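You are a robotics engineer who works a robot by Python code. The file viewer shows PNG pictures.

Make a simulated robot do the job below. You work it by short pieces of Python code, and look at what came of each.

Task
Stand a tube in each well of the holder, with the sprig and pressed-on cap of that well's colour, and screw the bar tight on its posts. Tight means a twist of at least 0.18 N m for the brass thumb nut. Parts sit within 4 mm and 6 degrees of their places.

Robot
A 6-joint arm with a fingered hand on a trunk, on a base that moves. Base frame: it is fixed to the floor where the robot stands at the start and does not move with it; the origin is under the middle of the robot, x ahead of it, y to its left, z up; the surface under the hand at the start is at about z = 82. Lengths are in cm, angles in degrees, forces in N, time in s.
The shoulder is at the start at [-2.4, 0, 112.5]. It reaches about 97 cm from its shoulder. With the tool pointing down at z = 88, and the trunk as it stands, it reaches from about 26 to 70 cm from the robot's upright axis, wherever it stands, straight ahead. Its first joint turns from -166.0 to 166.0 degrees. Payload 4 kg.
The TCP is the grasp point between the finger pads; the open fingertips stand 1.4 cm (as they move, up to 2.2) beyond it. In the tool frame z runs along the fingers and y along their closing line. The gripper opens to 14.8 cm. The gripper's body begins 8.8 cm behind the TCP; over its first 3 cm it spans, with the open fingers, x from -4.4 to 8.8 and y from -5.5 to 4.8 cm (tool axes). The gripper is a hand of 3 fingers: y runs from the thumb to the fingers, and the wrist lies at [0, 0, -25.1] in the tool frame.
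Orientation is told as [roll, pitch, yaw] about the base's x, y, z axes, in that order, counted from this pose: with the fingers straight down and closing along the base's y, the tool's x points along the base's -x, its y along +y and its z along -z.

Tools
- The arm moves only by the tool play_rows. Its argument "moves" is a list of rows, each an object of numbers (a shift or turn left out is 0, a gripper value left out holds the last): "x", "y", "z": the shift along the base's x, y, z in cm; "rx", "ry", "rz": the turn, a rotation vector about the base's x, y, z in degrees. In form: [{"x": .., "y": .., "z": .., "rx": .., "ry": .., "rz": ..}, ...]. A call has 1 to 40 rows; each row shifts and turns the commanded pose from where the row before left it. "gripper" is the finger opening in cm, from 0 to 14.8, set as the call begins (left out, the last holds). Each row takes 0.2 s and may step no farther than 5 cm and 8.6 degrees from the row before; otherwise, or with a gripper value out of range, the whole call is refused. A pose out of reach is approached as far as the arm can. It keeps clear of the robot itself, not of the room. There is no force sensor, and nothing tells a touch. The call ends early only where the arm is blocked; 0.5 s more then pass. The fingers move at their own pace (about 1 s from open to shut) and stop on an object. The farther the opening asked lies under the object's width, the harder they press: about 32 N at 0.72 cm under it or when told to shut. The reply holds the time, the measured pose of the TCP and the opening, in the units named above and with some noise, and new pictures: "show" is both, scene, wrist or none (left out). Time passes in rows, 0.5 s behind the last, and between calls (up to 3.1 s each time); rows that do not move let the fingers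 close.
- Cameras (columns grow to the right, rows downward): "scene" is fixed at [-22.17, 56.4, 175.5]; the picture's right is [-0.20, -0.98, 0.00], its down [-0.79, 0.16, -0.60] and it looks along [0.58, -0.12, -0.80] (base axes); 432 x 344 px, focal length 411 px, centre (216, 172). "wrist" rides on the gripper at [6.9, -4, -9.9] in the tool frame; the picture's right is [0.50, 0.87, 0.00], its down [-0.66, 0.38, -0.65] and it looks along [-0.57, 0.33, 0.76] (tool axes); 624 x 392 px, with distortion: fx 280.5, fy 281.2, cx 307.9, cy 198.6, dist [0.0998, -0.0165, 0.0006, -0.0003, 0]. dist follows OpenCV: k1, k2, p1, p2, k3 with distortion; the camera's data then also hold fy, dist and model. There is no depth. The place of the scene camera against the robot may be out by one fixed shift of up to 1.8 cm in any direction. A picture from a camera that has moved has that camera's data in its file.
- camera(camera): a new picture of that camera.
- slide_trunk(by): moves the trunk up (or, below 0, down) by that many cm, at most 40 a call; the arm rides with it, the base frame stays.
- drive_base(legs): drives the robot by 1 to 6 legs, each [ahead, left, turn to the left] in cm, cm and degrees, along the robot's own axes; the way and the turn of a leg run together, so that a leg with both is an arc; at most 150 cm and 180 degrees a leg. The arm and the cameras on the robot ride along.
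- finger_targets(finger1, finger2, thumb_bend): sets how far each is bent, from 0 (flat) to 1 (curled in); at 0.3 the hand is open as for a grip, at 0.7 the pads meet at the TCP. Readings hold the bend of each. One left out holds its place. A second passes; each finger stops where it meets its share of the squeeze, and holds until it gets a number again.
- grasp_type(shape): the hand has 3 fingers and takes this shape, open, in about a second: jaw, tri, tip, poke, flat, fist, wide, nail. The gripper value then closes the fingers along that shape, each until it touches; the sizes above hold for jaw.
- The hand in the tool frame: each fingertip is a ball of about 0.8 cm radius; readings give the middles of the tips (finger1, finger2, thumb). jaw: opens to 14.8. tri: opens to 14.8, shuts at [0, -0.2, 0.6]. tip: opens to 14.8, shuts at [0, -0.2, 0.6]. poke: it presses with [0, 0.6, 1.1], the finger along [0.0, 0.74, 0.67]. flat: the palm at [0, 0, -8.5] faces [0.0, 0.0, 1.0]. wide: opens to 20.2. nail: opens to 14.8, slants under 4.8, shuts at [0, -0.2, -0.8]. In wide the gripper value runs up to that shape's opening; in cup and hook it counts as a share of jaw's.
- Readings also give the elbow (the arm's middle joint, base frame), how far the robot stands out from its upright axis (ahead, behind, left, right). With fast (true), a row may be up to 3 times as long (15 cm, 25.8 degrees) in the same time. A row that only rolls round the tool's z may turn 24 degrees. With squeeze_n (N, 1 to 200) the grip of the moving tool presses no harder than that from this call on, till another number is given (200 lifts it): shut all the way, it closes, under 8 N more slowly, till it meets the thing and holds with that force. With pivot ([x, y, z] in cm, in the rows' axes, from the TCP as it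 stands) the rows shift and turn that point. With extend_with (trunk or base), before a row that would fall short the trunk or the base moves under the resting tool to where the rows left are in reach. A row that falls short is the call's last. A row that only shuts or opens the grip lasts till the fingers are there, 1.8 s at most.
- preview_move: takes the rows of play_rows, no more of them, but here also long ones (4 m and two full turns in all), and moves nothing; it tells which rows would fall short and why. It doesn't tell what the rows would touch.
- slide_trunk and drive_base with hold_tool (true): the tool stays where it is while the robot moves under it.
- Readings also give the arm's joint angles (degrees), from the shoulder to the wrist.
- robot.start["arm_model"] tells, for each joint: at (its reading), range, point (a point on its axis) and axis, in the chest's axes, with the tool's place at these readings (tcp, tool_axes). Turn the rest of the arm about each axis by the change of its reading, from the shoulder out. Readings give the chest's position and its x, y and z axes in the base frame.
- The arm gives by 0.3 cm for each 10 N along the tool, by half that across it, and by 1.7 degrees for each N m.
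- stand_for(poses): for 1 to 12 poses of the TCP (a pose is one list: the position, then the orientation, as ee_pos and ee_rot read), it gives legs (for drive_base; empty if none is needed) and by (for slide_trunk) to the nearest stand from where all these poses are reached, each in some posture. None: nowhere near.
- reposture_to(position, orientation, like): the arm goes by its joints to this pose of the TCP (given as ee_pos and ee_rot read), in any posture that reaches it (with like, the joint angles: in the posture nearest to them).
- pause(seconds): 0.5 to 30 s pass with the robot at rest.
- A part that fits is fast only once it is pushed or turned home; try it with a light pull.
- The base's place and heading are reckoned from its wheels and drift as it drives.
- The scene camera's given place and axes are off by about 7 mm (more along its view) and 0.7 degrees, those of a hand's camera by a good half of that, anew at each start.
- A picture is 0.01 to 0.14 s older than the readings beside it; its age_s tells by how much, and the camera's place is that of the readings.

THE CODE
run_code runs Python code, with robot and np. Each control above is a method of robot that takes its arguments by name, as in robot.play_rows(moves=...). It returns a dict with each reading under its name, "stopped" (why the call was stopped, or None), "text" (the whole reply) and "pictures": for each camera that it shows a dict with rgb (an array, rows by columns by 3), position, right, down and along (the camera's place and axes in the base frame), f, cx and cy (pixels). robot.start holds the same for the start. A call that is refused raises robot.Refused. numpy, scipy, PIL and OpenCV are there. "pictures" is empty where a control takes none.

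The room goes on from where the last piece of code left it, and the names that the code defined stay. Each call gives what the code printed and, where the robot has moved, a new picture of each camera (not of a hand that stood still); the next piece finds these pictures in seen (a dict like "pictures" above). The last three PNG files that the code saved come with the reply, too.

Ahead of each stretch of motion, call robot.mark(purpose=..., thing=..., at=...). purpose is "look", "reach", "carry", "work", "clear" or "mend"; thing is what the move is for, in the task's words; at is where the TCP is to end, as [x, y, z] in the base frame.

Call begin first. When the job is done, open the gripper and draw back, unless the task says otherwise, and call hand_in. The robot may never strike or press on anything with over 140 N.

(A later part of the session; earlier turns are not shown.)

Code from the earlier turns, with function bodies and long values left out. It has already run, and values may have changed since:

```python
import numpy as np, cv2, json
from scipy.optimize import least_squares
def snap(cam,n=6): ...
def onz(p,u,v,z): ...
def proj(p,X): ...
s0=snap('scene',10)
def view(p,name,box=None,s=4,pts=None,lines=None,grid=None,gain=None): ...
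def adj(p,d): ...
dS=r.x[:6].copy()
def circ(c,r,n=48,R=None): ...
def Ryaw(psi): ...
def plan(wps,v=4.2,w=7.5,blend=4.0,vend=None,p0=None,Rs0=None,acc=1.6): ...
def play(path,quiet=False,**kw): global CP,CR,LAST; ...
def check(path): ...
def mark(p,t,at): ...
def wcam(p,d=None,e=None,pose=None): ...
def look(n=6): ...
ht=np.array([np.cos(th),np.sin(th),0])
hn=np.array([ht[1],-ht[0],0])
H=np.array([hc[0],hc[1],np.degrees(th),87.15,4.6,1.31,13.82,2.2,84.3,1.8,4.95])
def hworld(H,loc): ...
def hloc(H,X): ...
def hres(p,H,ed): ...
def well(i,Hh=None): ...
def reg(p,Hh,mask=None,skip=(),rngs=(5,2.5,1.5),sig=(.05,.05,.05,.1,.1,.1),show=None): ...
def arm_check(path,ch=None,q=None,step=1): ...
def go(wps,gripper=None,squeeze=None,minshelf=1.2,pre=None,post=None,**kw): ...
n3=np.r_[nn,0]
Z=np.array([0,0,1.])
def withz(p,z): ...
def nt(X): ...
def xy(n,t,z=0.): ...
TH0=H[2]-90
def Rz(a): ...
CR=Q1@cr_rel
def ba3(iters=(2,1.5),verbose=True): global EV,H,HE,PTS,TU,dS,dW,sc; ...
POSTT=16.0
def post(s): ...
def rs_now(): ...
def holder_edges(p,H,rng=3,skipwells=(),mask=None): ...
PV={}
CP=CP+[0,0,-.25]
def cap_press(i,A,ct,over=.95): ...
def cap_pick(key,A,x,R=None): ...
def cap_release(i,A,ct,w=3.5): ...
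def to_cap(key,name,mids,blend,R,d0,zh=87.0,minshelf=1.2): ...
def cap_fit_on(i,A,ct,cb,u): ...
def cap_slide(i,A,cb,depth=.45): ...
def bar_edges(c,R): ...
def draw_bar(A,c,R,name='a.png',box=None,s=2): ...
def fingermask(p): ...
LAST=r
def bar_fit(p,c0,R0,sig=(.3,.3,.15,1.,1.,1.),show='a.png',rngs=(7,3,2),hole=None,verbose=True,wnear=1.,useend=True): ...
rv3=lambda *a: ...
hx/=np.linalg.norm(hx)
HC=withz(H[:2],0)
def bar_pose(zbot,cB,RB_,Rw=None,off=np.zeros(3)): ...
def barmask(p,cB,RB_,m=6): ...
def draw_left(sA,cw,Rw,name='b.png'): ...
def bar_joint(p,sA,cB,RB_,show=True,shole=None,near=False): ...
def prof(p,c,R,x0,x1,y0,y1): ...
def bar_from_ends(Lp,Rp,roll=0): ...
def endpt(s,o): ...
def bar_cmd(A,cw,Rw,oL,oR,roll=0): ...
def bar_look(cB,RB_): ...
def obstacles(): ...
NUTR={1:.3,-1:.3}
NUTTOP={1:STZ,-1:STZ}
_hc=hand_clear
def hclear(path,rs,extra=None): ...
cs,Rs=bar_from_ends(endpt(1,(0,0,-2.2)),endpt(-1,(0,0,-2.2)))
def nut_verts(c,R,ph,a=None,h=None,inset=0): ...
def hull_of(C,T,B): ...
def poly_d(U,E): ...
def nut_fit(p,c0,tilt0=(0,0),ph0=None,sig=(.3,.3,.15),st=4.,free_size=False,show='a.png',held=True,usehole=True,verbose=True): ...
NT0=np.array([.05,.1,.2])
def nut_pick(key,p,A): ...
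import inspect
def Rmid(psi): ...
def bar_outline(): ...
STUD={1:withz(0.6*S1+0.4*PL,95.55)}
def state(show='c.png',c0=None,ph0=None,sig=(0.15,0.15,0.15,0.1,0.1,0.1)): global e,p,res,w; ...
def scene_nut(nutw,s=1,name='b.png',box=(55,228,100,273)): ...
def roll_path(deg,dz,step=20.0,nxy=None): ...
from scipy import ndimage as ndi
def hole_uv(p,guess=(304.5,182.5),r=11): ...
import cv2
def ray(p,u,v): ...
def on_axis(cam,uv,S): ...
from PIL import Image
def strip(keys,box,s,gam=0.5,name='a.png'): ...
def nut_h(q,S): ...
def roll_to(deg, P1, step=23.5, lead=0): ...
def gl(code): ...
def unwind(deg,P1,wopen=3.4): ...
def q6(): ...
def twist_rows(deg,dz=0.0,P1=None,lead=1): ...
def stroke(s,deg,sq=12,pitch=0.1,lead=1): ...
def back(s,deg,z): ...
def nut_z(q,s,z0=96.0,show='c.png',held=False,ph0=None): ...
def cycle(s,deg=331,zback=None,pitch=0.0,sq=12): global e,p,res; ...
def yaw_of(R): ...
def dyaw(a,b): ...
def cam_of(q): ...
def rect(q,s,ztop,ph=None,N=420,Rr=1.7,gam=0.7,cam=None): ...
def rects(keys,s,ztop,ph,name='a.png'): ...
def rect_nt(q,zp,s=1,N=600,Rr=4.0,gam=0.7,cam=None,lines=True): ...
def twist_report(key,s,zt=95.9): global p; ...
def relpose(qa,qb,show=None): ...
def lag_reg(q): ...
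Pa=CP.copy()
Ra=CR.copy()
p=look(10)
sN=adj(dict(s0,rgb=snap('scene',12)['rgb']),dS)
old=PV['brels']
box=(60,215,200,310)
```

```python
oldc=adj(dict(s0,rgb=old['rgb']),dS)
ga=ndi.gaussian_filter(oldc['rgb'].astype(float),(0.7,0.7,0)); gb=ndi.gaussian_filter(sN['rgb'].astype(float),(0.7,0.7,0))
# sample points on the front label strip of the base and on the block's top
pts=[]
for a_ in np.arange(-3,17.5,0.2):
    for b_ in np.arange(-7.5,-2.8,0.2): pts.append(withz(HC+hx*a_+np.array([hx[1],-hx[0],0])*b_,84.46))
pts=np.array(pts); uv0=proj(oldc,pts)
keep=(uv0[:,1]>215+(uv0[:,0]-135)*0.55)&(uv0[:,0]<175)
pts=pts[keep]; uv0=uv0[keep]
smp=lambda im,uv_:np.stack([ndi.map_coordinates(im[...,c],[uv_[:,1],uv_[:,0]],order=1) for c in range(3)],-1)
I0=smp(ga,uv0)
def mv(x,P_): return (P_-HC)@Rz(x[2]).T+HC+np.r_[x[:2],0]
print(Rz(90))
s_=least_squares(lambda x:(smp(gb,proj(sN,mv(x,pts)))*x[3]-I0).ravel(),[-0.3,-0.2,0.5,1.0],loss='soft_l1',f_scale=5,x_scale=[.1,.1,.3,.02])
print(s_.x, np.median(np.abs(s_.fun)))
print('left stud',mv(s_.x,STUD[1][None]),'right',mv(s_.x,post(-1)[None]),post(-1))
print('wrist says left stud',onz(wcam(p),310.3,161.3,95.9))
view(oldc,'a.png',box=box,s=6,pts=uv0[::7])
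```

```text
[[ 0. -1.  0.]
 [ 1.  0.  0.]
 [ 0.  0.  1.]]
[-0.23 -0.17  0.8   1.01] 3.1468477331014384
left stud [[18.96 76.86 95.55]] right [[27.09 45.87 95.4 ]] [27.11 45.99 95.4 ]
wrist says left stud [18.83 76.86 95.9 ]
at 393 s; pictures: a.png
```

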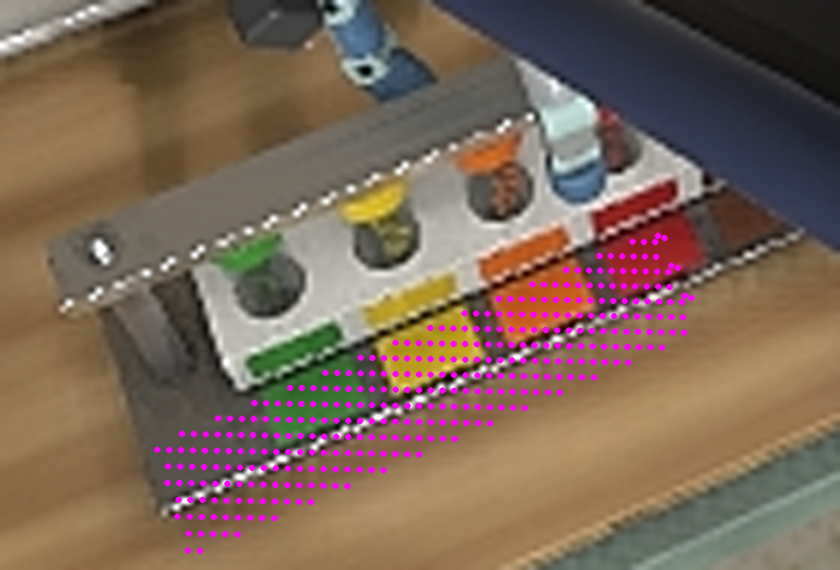

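```python
HOLD0=dict(H=H.copy(),HC=HC.copy(),hx=hx.copy(),cs=cs.copy(),Rs=Rs.copy(),STUD={k:v.copy() for k,v in STUD.items()})
CAMS={k:cam_of(PV[k]) for k in PV if k.startswith('n1_') and not k.startswith('n1_off')}
def move_holder(x):
    global H,HC,hx,cs,Rs,STUD
    x=np.array(x,float)
    cs=mv(x,cs[None])[0]; Rs=Rz(x[2])@Rs
    STUD={k:mv(x,v[None])[0] for k,v in STUD.items()}
    hx=Rz(x[2])@hx
    H=H.copy(); H[:2]+=x[:2]; H[2]+=x[2]; HC=np.r_[H[:2],0]
move_holder([-0.26,-0.17,0.85])
print(post(1),post(-1),STUD)
nut_z(p,1,95.9)
Image.fromarray(np.concatenate([rect(p,1,95.9,-14.6),rect(p,1,94.8,-14.6)],1)).save('b.png')
e=reg(p,H,barmask(wcam(p),cs,Rs),tuple(range(6)),sig=(0.1,0.1,0.05,0.03,0.03,0.05),show='a.png')
```

```text
[18.94 76.82 95.4 ] [27.08 45.88 95.4 ] {1: array([18.92, 76.86, 95.55])}
reg [ 0.08  0.    0.01 -0.    0.   -0.01] 28 res 0.14
top [18.93 76.86 96.03] phase tool 17.3 world(cw) 16.3 tPz 97.88
reg [ 0.08  0.    0.01 -0.    0.   -0.01] 28 res 0.14
at 393 s; pictures: c.png, b.png, a.png
```

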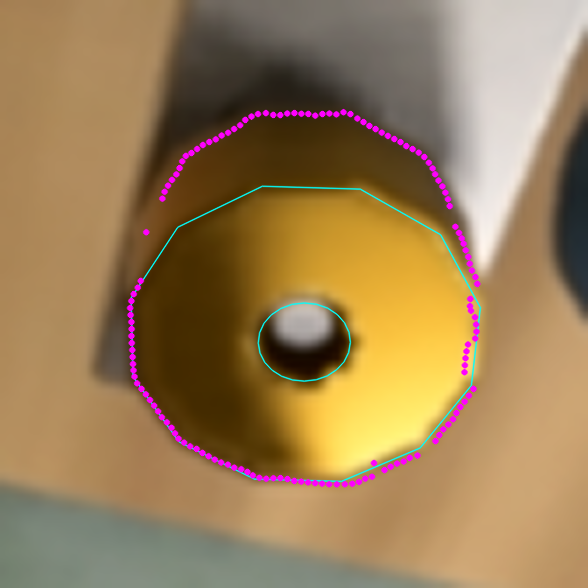

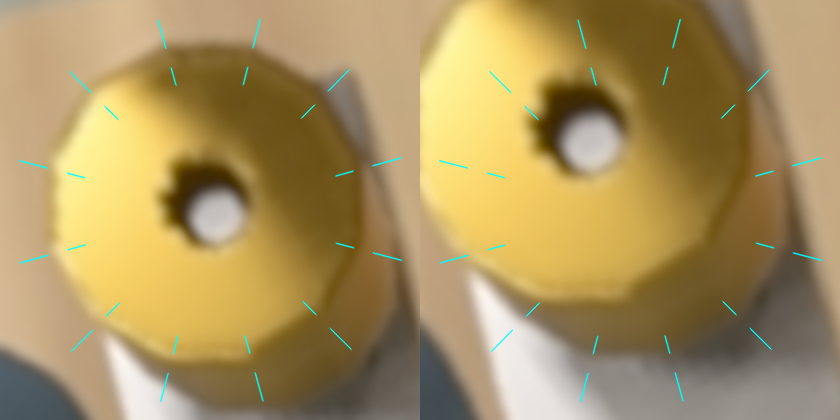

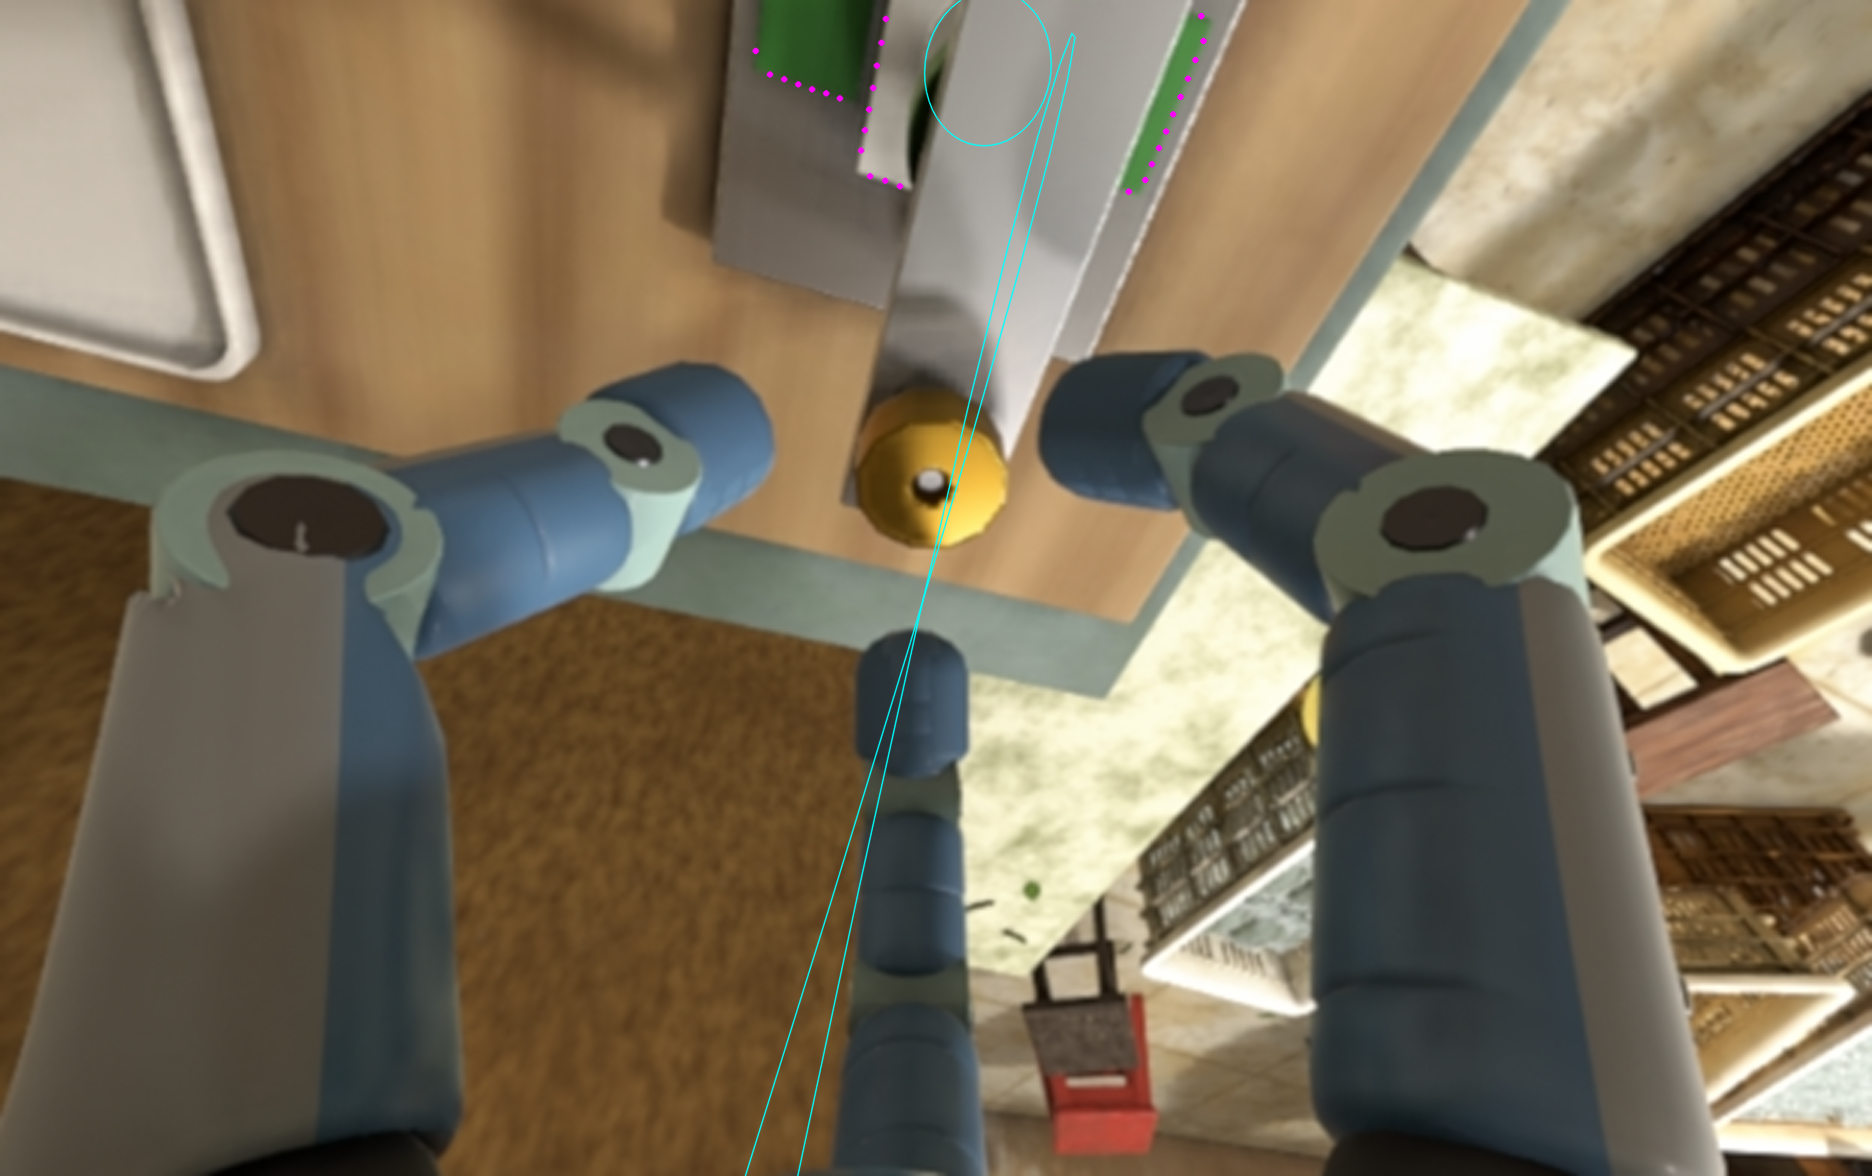

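```python
NUTR[1]=1.3; NUTTOP[1]=95.95
print({k:nt(v) for k,v in PTS.items() if np.shape(v)==(3,)})
N2=PTS['nut2']; print(N2,NT0)
RH2=Ryaw(TH0+55)
hov2=withz(N2,87.8)
wps=[(CP+Z*2.0+n3*0.5,CR),(xy(44,52,101),Ryaw(TH0+70)),(xy(50.6,26,94),Ryaw(TH0+58)),(hov2+Z*2.0,RH2),(hov2,RH2)]
path=plan(wps,v=4.4,w=7.5,blend=3.0)
print(len(path),check(path)); print(arm_check(path)); print(hclear(path,rs_now()))
for P_,R_ in path: print(nt(P_), round(yaw_of(R_)-TH0,1))
for k_ in ['bh','bg0']:
    print(k_, nt(PV[k_]['src']['cmd'][0]) if 'src' in PV[k_] else PV[k_].keys())
view(PV['bh'],'a.png',s=2)
```

```text
{'barhole': array([59.18, 42.84, 85.39]), 'barhole2': array([59.3 , 10.84, 85.37]), 'bcap': array([30.83, -7.68, 84.55]), 'bs': array([60.94, 73.71, 84.22]), 'gcap': array([37.77, -7.57, 84.66]), 'gs': array([62.78, 58.81, 84.21]), 'kcap': array([66.49, 47.68, 84.66]), 'nut1': array([60.72, 49.9 , 84.7 ]), 'nut2': array([51.62, 22.  , 84.7 ]), 'ocap': array([30.84, -0.21, 84.55]), 'rcap': array([ 69.23, -12.97,  84.66]), 'rs': array([59.01, 70.59, 84.26]), 'ycap': array([81.11, 31.64, 84.66])}
[44.83 33.75 84.7 ] [0.05 0.1  0.2 ]
16 every row is in reach
{'ok': True, 'shelf': np.float64(7.623783146136417), 'qmin': array([ -58.59,   -2.17,    0.  ,   90.7 ,  -10.09,   41.71, -154.1 ]), 'qmax': array([  10.17,   17.85,    0.  ,  117.89,    2.83,   67.18, -101.78]), 'qend': array([  10.13,    9.78,    0.  ,  117.89,    2.83,   41.71, -154.1 ]), 'dq': np.float64(6.693262447714027)}
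{'low z': 86.35}
[37.43 70.2  99.14] 77.0
[ 38.14  68.91 100.26] 76.5
[ 39.41  65.24 100.42] 75.1
[ 40.8   61.22 100.59] 73.5
[ 42.2   57.21 100.77] 72.0
[ 43.56  53.19 100.87] 70.4
[ 44.71  49.19 100.24] 68.7
[45.73 45.2  99.17] 66.9
[46.74 41.21 98.1 ] 65.0
[47.75 37.22 97.02] 63.2
[48.76 33.23 95.95] 61.3
[49.78 29.24 94.87] 59.5
[50.71 25.56 93.25] 57.6
[51.4  22.86 90.7 ] 55.6
[51.62 22.   88.68] 55.0
[51.62 22.   87.8 ] 55.0
bh [59.99 26.79 88.  ]
bg0 [60.07 26.82 85.72]
at 393 s; pictures: scene, wrist, a.png
```

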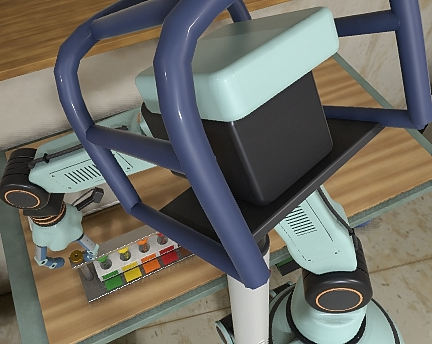

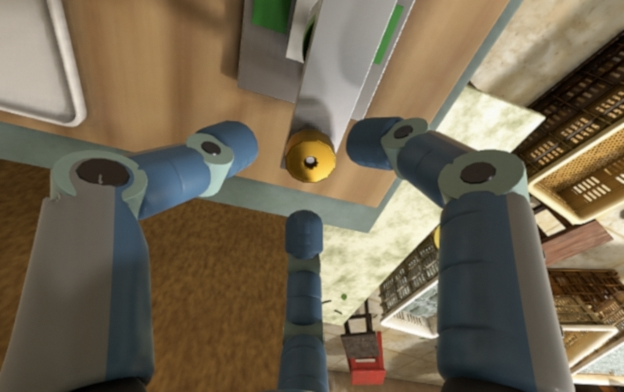

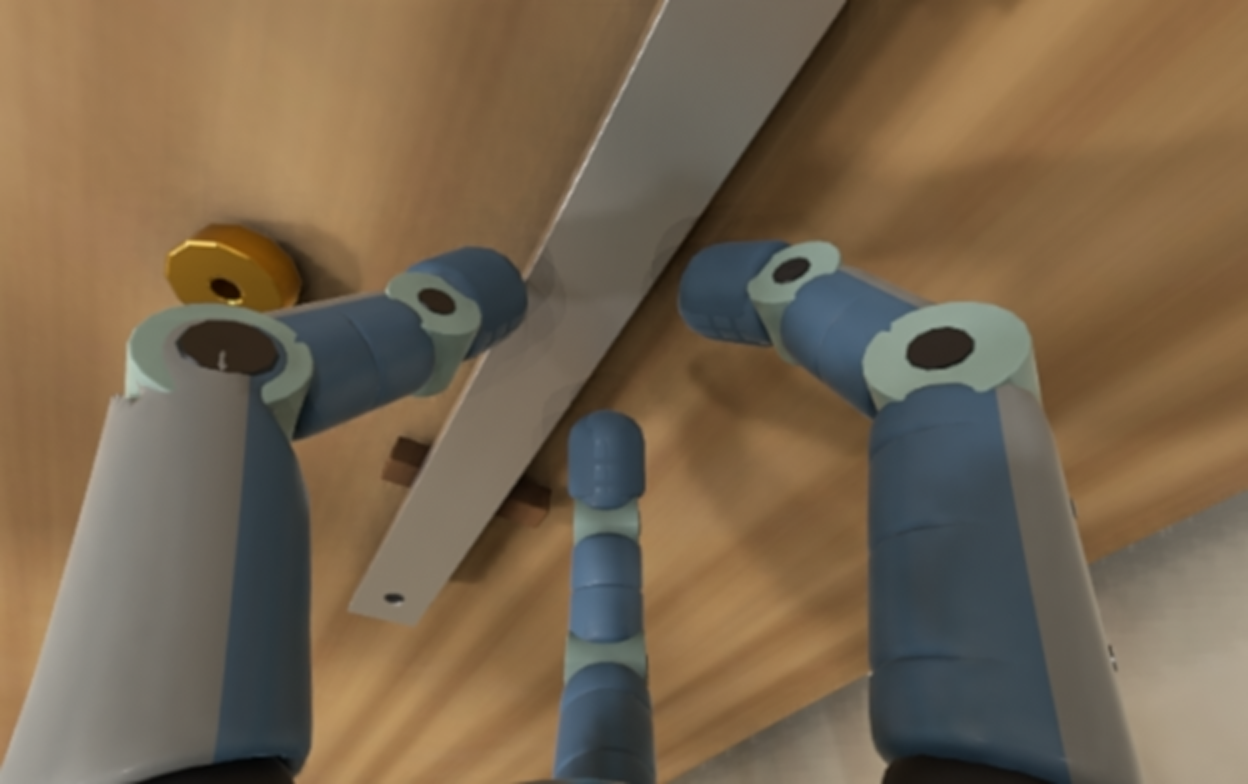

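```python
RH2=Ryaw(TH0+49)
hov2=withz(N2,87.4)
wps=[(CP+Z*2.0+n3*0.5,CR),(xy(44,52,101),Ryaw(TH0+68)),(xy(50.6,26,94),Ryaw(TH0+53)),(hov2+Z*2.0,RH2),(hov2,RH2)]
mark('reach','second brass thumb nut',withz(N2,84.9))
go(wps,gripper=4.0,v=4.4,w=7.5,blend=3.0)
p=look(8); PV['n2h']=p; w=wcam(p)
res=nut_fit(p,w['tR'].T@(N2-w['tP']),sig=(0.3,0.3,0.05),st=2.0,show='c.png',held=False)
print('nut2 world',w['tP']+w['tR']@res[0],N2,q6())
view(p,'a.png',s=2)
```

```text
t 396.7 ee [44.73 33.71 87.  ] [0.1, 0.0, 62.7] err [-0.1  -0.04 -0.4 ] [ 0.05  0.09 -0.19] w 3.97 stop None
nut top [-0.22  0.12  2.48] tilt [0. 0.] phase 7.6 size [1.23 1.  ] [140, 16, 14] 0.3
nut2 world [44.79 33.91 84.65] [44.83 33.75 84.7 ] -148.3
at 397 s; pictures: scene, wrist, c.png, a.png
```

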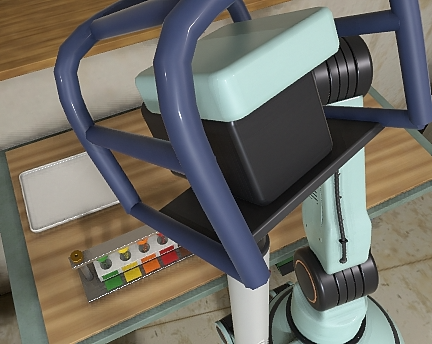

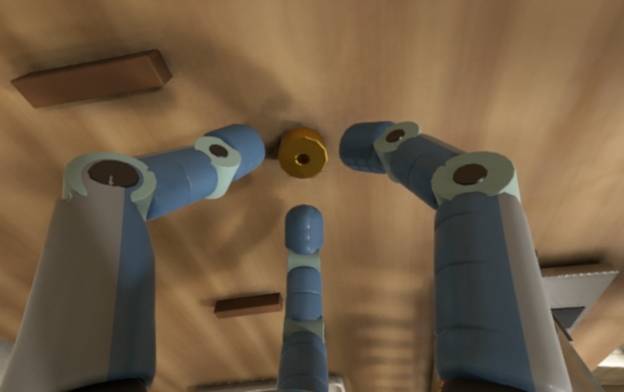

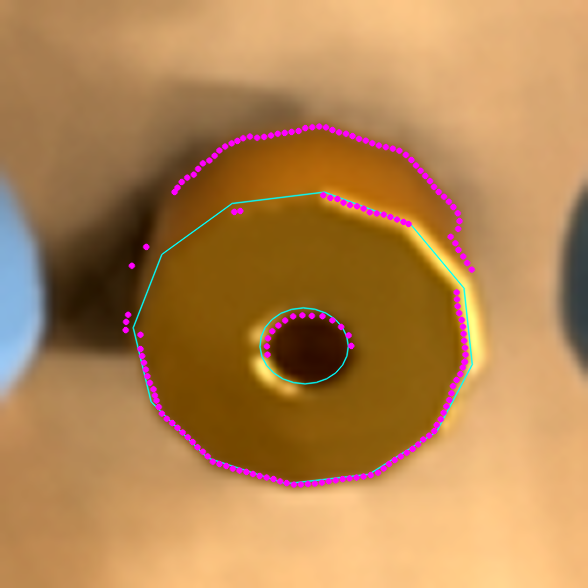

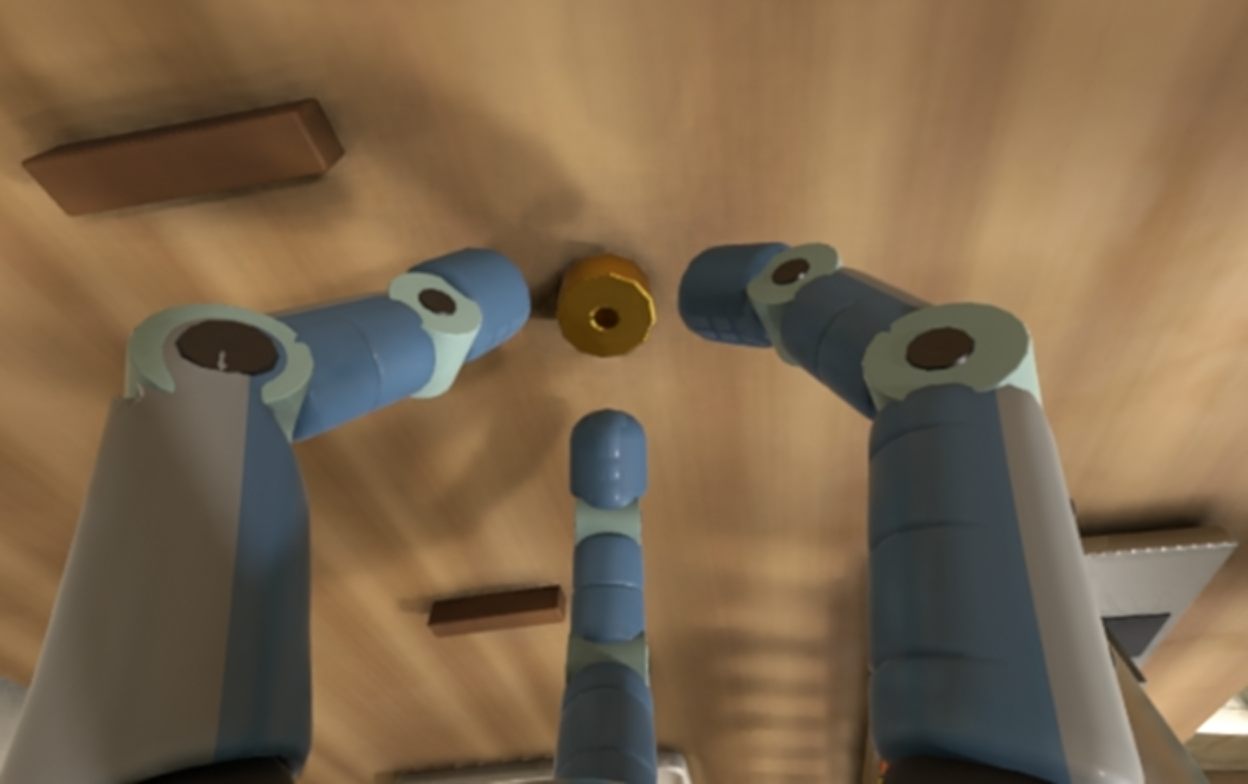

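```python
cands=[]
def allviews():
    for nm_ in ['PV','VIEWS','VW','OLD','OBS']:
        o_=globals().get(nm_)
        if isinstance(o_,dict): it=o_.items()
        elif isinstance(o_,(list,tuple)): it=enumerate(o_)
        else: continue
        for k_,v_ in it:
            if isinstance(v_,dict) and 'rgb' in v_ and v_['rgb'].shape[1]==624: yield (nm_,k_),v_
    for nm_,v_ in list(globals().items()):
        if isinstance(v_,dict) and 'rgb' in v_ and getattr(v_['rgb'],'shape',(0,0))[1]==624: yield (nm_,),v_
seenids=set()
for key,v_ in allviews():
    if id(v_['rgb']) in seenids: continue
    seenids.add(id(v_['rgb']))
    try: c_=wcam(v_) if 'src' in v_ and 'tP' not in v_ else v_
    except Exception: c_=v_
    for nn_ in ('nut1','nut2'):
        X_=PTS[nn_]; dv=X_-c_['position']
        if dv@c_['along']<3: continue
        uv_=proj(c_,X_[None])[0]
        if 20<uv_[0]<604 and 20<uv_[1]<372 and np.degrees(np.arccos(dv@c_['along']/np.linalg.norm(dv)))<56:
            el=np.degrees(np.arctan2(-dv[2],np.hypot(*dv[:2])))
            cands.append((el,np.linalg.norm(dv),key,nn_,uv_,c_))
cands.sort(key=lambda x:x[0])
for c_ in cands[:24]: print(round(c_[0]),round(c_[1]),c_[2],c_[3],c_[4])
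ims=[]
for c_ in cands[:12]:
    u_,v_=np.round(c_[4]).astype(int); a_=c_[5]['rgb'][v_-20:v_+20,u_-20:u_+20]
    ims.append(np.array(Image.fromarray(a_).resize((320,320),Image.BICUBIC)))
while len(ims)<12: ims.append(np.zeros((320,320,3),np.uint8))
Image.fromarray(np.concatenate([np.concatenate(ims[i*4:i*4+4],1) for i in range(3)],0)).save('a.png')
```

```text
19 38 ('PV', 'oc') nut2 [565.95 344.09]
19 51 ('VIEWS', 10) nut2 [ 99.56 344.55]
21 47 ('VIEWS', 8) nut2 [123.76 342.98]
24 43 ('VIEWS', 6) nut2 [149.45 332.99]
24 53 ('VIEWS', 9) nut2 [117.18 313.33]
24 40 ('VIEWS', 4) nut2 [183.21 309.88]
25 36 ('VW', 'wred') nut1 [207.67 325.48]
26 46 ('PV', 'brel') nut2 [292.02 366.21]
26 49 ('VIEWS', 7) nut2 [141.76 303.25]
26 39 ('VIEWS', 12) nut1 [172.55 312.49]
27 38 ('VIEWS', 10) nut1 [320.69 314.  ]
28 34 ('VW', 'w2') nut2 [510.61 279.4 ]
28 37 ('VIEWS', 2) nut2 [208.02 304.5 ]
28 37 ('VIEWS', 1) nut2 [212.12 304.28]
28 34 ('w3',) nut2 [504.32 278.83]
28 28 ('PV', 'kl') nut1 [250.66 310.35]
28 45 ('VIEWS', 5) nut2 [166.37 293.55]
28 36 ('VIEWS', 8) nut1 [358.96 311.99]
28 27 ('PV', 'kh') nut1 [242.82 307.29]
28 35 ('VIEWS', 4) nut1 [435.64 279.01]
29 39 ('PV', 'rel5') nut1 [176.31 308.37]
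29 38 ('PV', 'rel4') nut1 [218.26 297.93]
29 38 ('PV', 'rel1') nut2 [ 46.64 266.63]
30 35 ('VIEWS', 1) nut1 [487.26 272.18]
at 397 s; pictures: a.png
```

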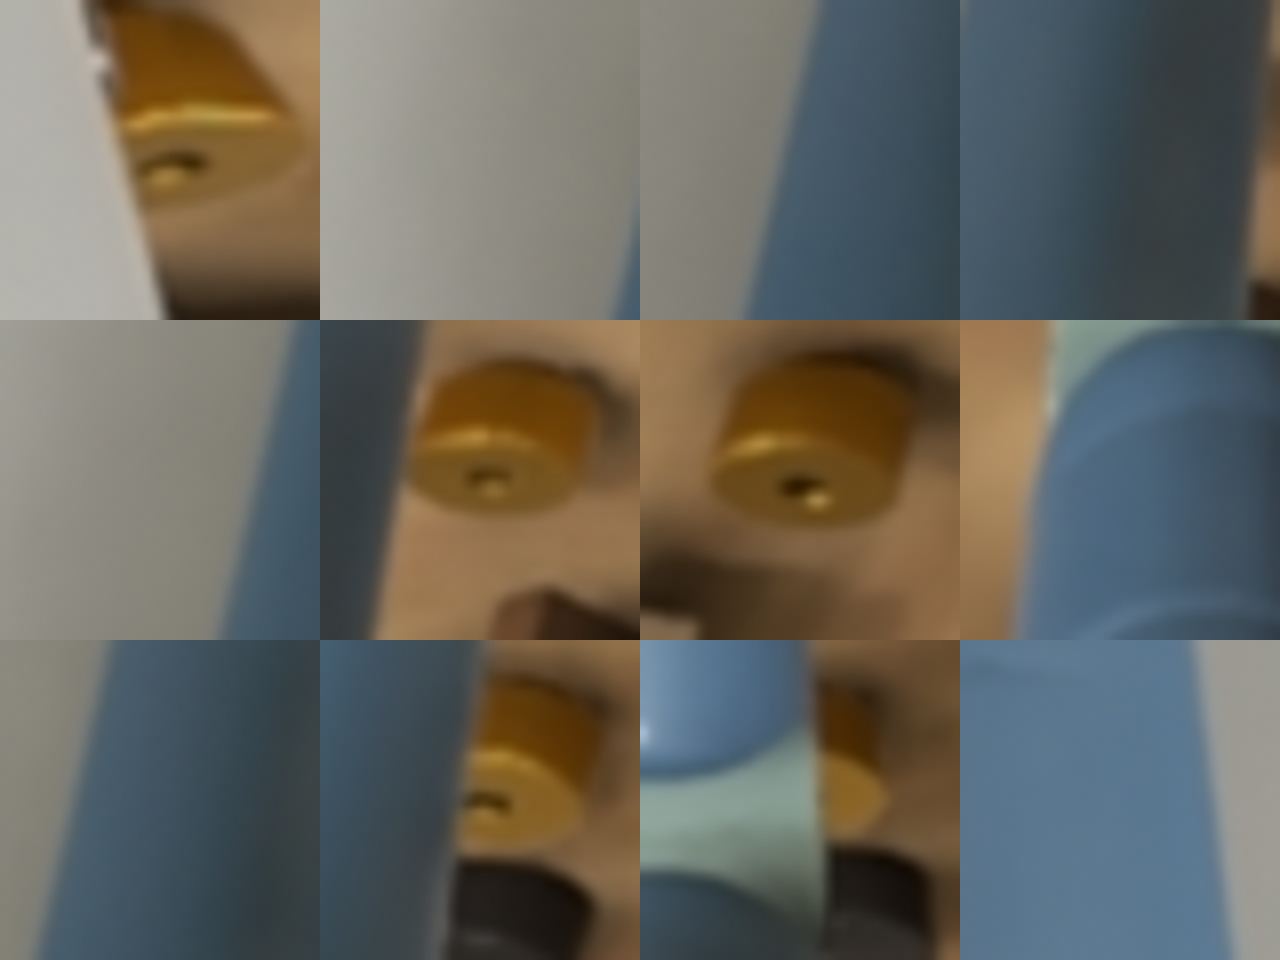

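```python
def overlay(c_,X_,hs,topuv=None,S=14,r=22):
    cam=c_[5]; u_,v_=np.round(c_[4]).astype(int)
    if topuv is not None: X_=onz(cam,u_-20+topuv[0]/8-0.5,v_-20+topuv[1]/8-0.5,X_[2])
    pad=np.pad(cam['rgb'],((r,r),(r,r),(0,0)))
    a_=pad[v_:v_+2*r,u_:u_+2*r].astype(float)/255
    im=np.array(Image.fromarray((a_**0.65*255).astype(np.uint8)).resize((2*r*S,2*r*S),Image.BICUBIC)).copy()
    for h_,col in hs:
        uv_=(proj(cam,circ(X_-Z*h_,1.25,60))-[u_-r,v_-r]+0.5)*S
        for q_ in uv_[::2]: cv2.circle(im,(int(q_[0]),int(q_[1])),1,col,-1)
    return im
hs=[(0,(0,255,255)),(1.0,(255,0,255)),(1.3,(0,255,0)),(1.5,(255,255,255))]
Image.fromarray(np.concatenate([overlay(cands[0],PTS['nut2'],hs,(168,163)),overlay(cands[5],PTS['nut2'],hs,(168,155)),overlay(cands[6],PTS['nut1'],hs,(166,163))],1)).save('a.png')
ims=[]
for c_ in cands[12:36]:
    u_,v_=np.round(c_[4]).astype(int); a_=c_[5]['rgb'][v_-20:v_+20,u_-20:u_+20]
    ims.append(np.array(Image.fromarray(a_).resize((240,240),Image.BICUBIC)))
Image.fromarray(np.concatenate([np.concatenate(ims[i*6:i*6+6],1) for i in range(4)],0)).save('b.png')
print([(i+12,round(c_[0]),round(c_[1])) for i,c_ in enumerate(cands[12:36])])
```

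```text
[(12, 28, 37), (13, 28, 37), (14, 28, 34), (15, 28, 28), (16, 28, 45), (17, 28, 36), (18, 28, 27), (19, 28, 35), (20, 29, 39), (21, 29, 38), (22, 29, 38), (23, 30, 35), (24, 30, 48), (25, 30, 35), (26, 30, 35), (27, 30, 37), (28, 30, 37), (29, 31, 37), (30, 31, 37), (31, 31, 37), (32, 31, 42), (33, 31, 37), (34, 31, 36), (35, 31, 36)]
at 397 s; pictures: a.png, b.png
```

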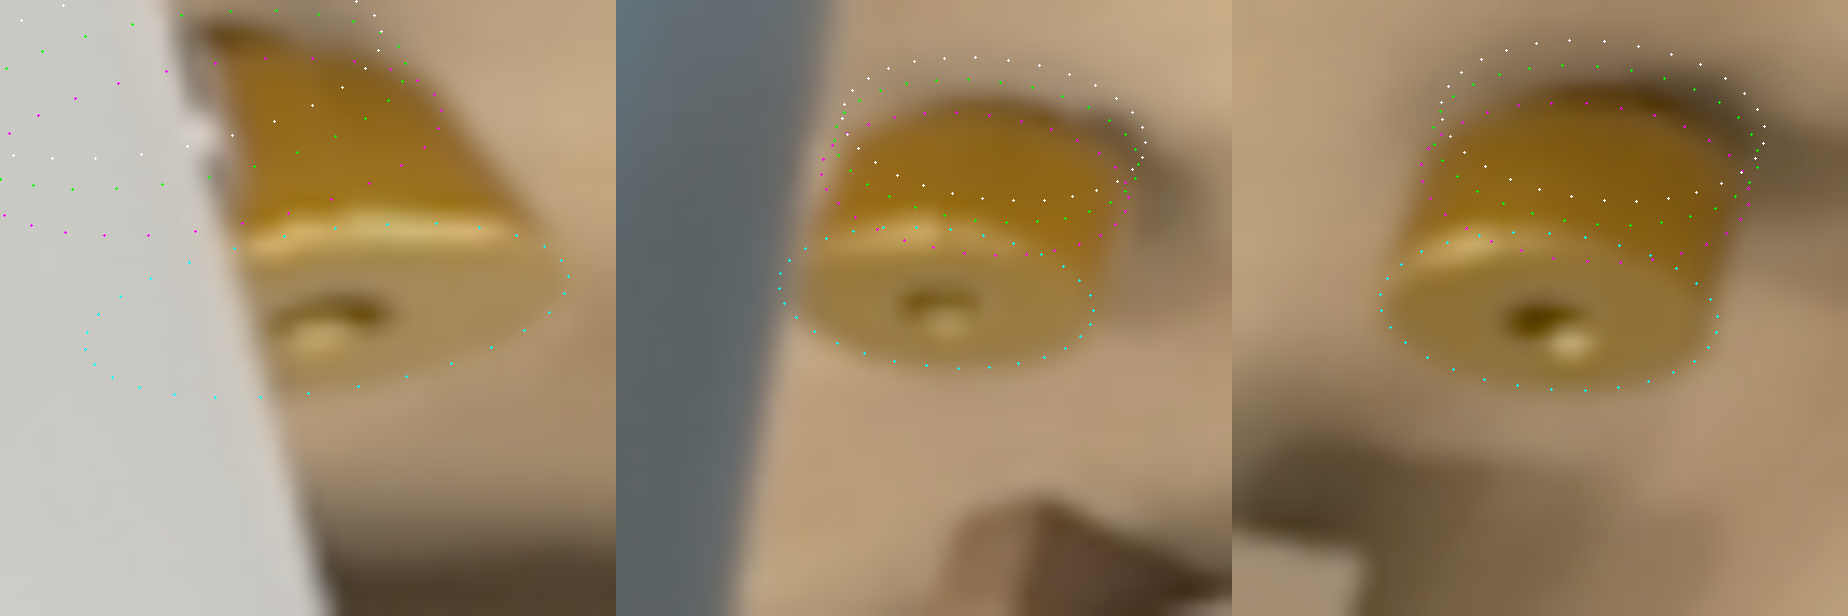

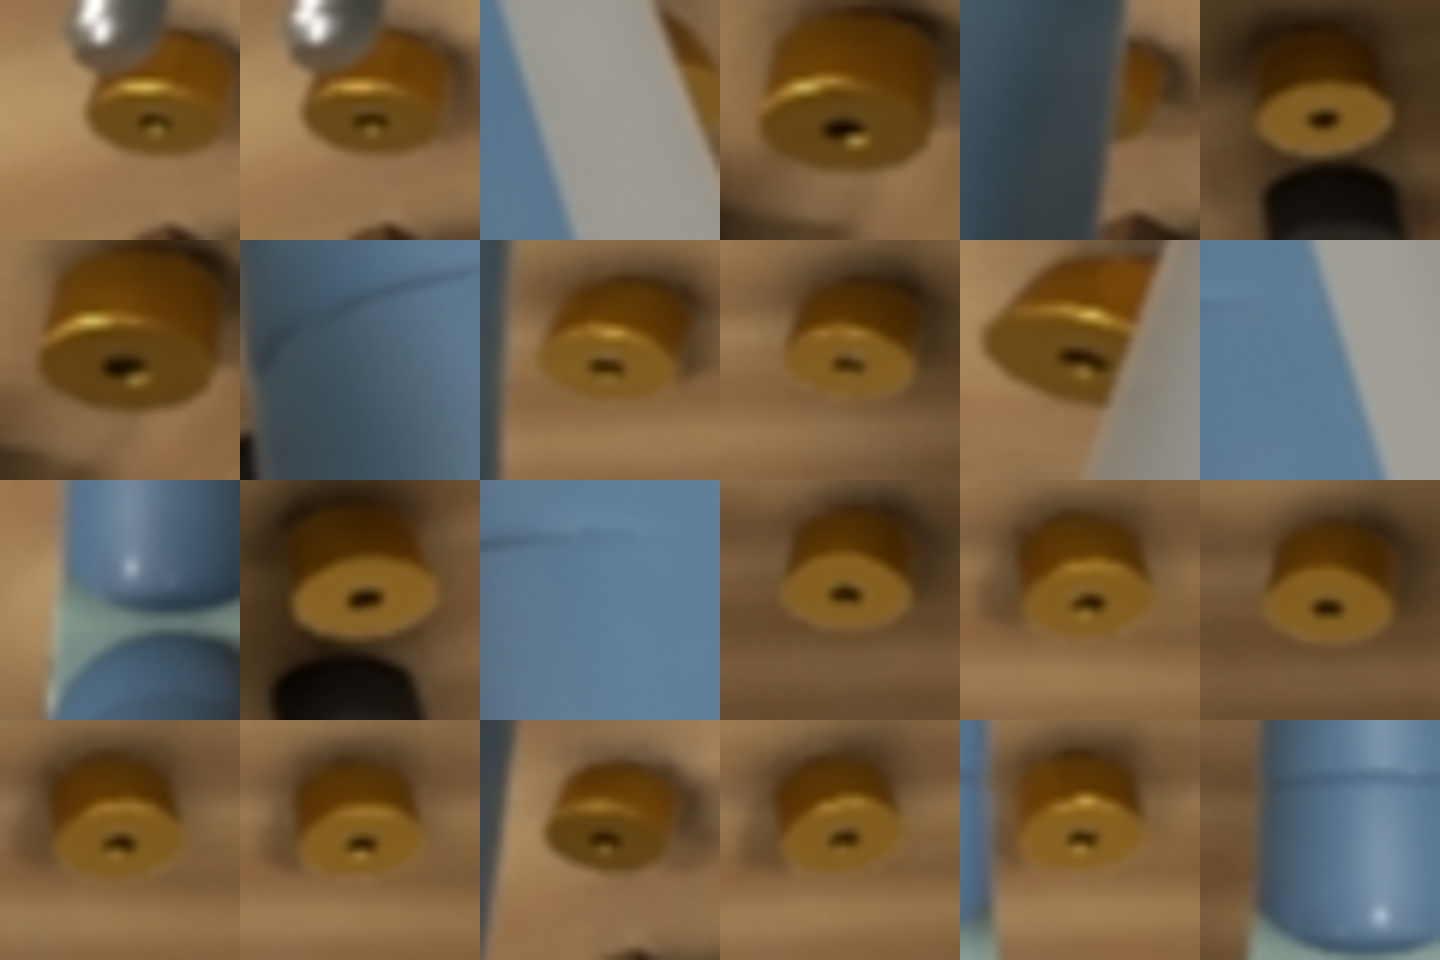

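```python
nw=w['tP']+w['tR']@res[0]
uv_=proj(w,nw[None])[0]; N2w=onz(w,uv_[0],uv_[1],84.82); print(N2w)
Rg=CR@rv3(0,0,-7.0)
tPg=withz(N2w,84.97)-Rg@np.array([0.05,0.06,0])
Pg=CP+(tPg-w['tP']); print(Pg)
go([(Pg+Z*1.0,Rg),(Pg,Rg)],v=1.2,acc=0.5,blend=0.6,gripper=3.5)
p=look(6); w=wcam(p); PV['n2g']=p
res=nut_fit(p,w['tR'].T@(N2w-w['tP']),sig=(0.3,0.3,0.05),ph0=14.6,show='c.png',held=False)
print(LAST['fingertips'],w['tP'])
```

```text
[44.79 33.8  84.82]
[44.9  33.92 85.24]
t 397.8 ee [44.95 33.8  84.91] [0.0, 0.0, 69.6] err [ 0.05 -0.12 -0.33] [ 0.    0.   -0.29] w 3.58 stop None
nut top [0.05 0.09 0.19] tilt [-0. -0.] phase 12.5 size [1.23 1.  ] [152, 23, 12] 0.52
[[2.18, 1.11, 0.5], [-2.16, 1.33, 0.5], [0.02, -2.62, 0.54]] [44.96 33.8  84.98]
at 398 s; pictures: scene, wrist, c.png
```

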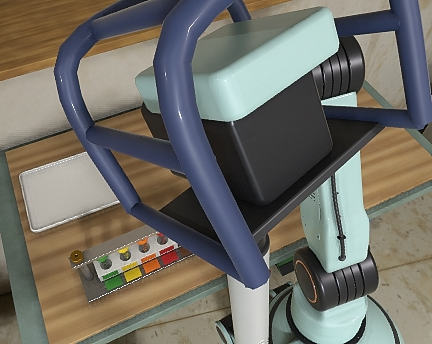

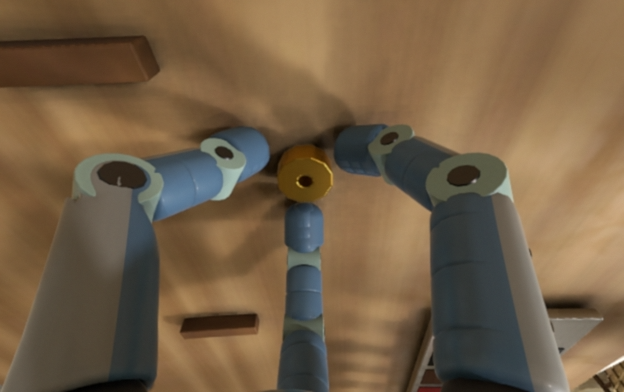

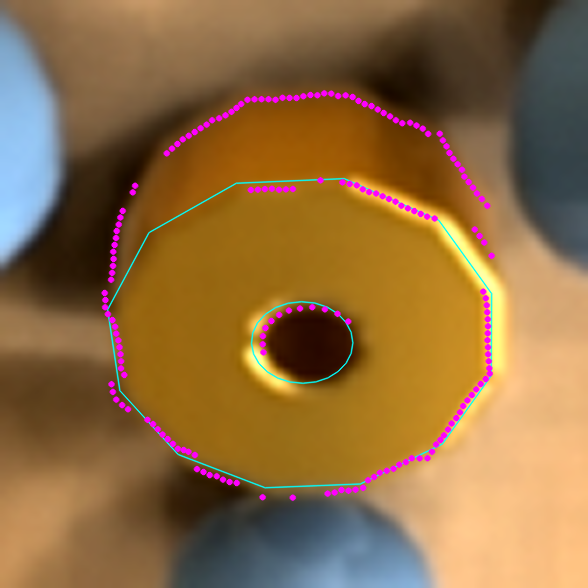

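```python
play([(CP,CR),(CP,CR)],gripper=0.0,squeeze_n=20)
p=look(6); PV['n2c']=p
res=nut_fit(p,res[0],sig=(0.3,0.3,0.1),ph0=12.5,show='c.png')
print(LAST['fingertips'],LAST['gripper_width'],hole_uv(p),q6())
PR=post(-1); STUD[-1]=withz(PR,95.55)
RR=Ryaw(TH0+88)
NT2=np.array([0.08,0.06,0.12])
hovR=withz(PR,99.9)-RR@np.r_[NT2[:2],0]-np.array([0.1,0.02,0])
wps=[(CP+Z*2.5,CR),(xy(48.5,25.5,94),Ryaw(TH0+62)),(xy(42,33,100.8),Ryaw(TH0+77)),(hovR+Z*0.9,Ryaw(TH0+87)),(hovR,RR)]
path=plan(wps,v=4.0,w=8.0,blend=3.0)
print(len(path),check(path)); print(arm_check(path)); print(hclear(path,rs_now()))
for P_,R_ in path: print(nt(P_), round(yaw_of(R_)-TH0,1))
```

```text
t 399.5 ee [44.93 33.8  84.91] [0.1, 0.0, 69.6] err [ 0.03 -0.12 -0.33] [ 0.03  0.09 -0.29] w 2.16 stop None
nut top [-0.14  0.15  0.23] tilt [0. 0.] phase 15.4 size [1.23 1.  ] [65, 25, 14] 0.15
[[1.6, 0.81, 0.47], [-1.65, 0.98, 0.52], [-0.03, -1.64, 0.46]] 2.16 (array([304.05, 183.89]), np.float64(112.21875)) -154.9
10 every row is in reach
{'ok': True, 'shelf': np.float64(9.202653515956996), 'qmin': array([ -22.62,  -18.43,    0.  ,  118.26,   -4.87,   39.38, -155.44]), 'qmax': array([   9.82,   11.58,    0.  ,  129.71,    2.88,   59.82, -149.44]), 'qend': array([ -22.62,  -17.92,    0.  ,  129.71,   -4.87,   58.29, -150.21]), 'dq': np.float64(7.073267517962108)}
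{'low z': 84.78}
[51.72 22.15 86.23] 56.0
[51.29 22.6  88.56] 56.8
[49.72 24.23 91.62] 59.7
[47.93 26.17 94.47] 63.4
[45.85 28.56 96.77] 68.1
[43.73 31.01 98.99] 73.0
[ 41.44  33.59 100.56] 78.1
[ 38.94  36.31 100.8 ] 83.5
[ 37.34  38.03 100.69] 86.9
[37.26 38.12 99.9 ] 88.0
at 400 s; pictures: scene, wrist, c.png
```

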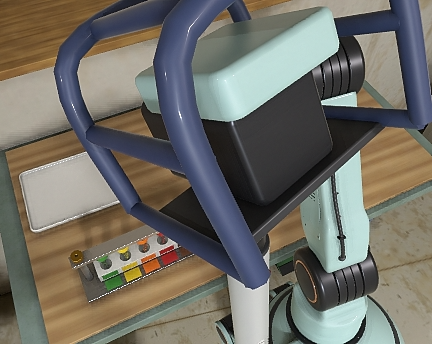

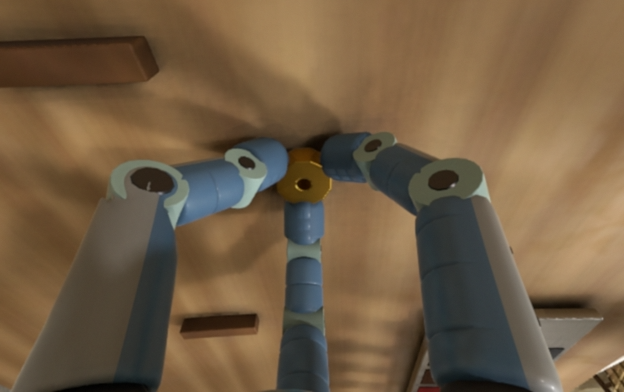

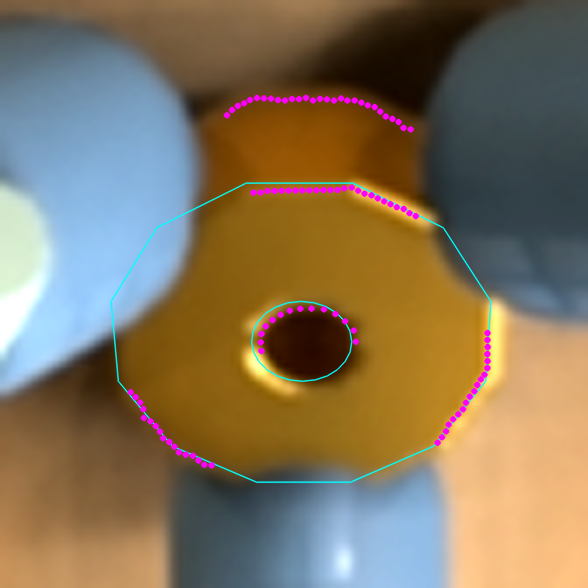

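```python
RR=Ryaw(TH0+101)
NT2=np.array([0.0,0.13,0.1])
hovR=withz(PR,100.0)-RR@np.r_[NT2[:2],0]-np.array([0.1,0.02,0])
wps=[(CP+Z*2.5,CR),(xy(48.5,25.5,94),Ryaw(TH0+66)),(xy(42,33,100.8),Ryaw(TH0+86)),(hovR+Z*0.9,Ryaw(TH0+100)),(hovR,RR)]
mark('carry','second brass thumb nut (right post)',withz(PR,96.4))
go(wps,v=4.0,w=8.0,blend=3.0)
p=look(8); PV['n2hr']=p; w=wcam(p)
print(q6(),LAST['fingertips'],hole_uv(p))
res=nut_fit(p,NT2,ph0=15,sig=(0.3,0.3,0.05),show='c.png')
e=reg(p,H,barmask(w,cs,Rs),tuple(range(6)),sig=(0.15,0.15,0.1,0.1,0.1,0.1),show='a.png')
def stud_lines(cam,S): return [proj(cam,c) for c in [circ(withz(S,95.55),0.19),circ(withz(S,95.4),0.3),circ(withz(S,94.4),0.3)]]
view(e,'b.png',box=(260,90,380,210),s=8,lines=stud_lines(e,PR))
print(w['tP'],e['tP'])
```

```text
t 401.9 ee [26.97 45.94 99.56] [-0.1, 0.4, 115.1] err [-0.13  0.03 -0.44] [-0.32 -0.26  0.21] w 2.18 stop None
-163.1 [[1.51, 0.89, 0.51], [-1.61, 0.93, 0.54], [-0.03, -1.64, 0.46]] (array([303.45, 185.3 ]), np.float64(113.578125))
nut top [-0.13  0.12  0.08] tilt [-0.  0.] phase 18.7 size [1.23 1.  ] [62, 0, 14] 0.24
reg [ 0.02 -0.12 -0.04  0.01  0.05  0.03] 51 res 0.15
[27.05 45.9  99.64] [27.06 45.79 99.6 ]
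at 402 s; pictures: scene, wrist, c.png, a.png, b.png
```

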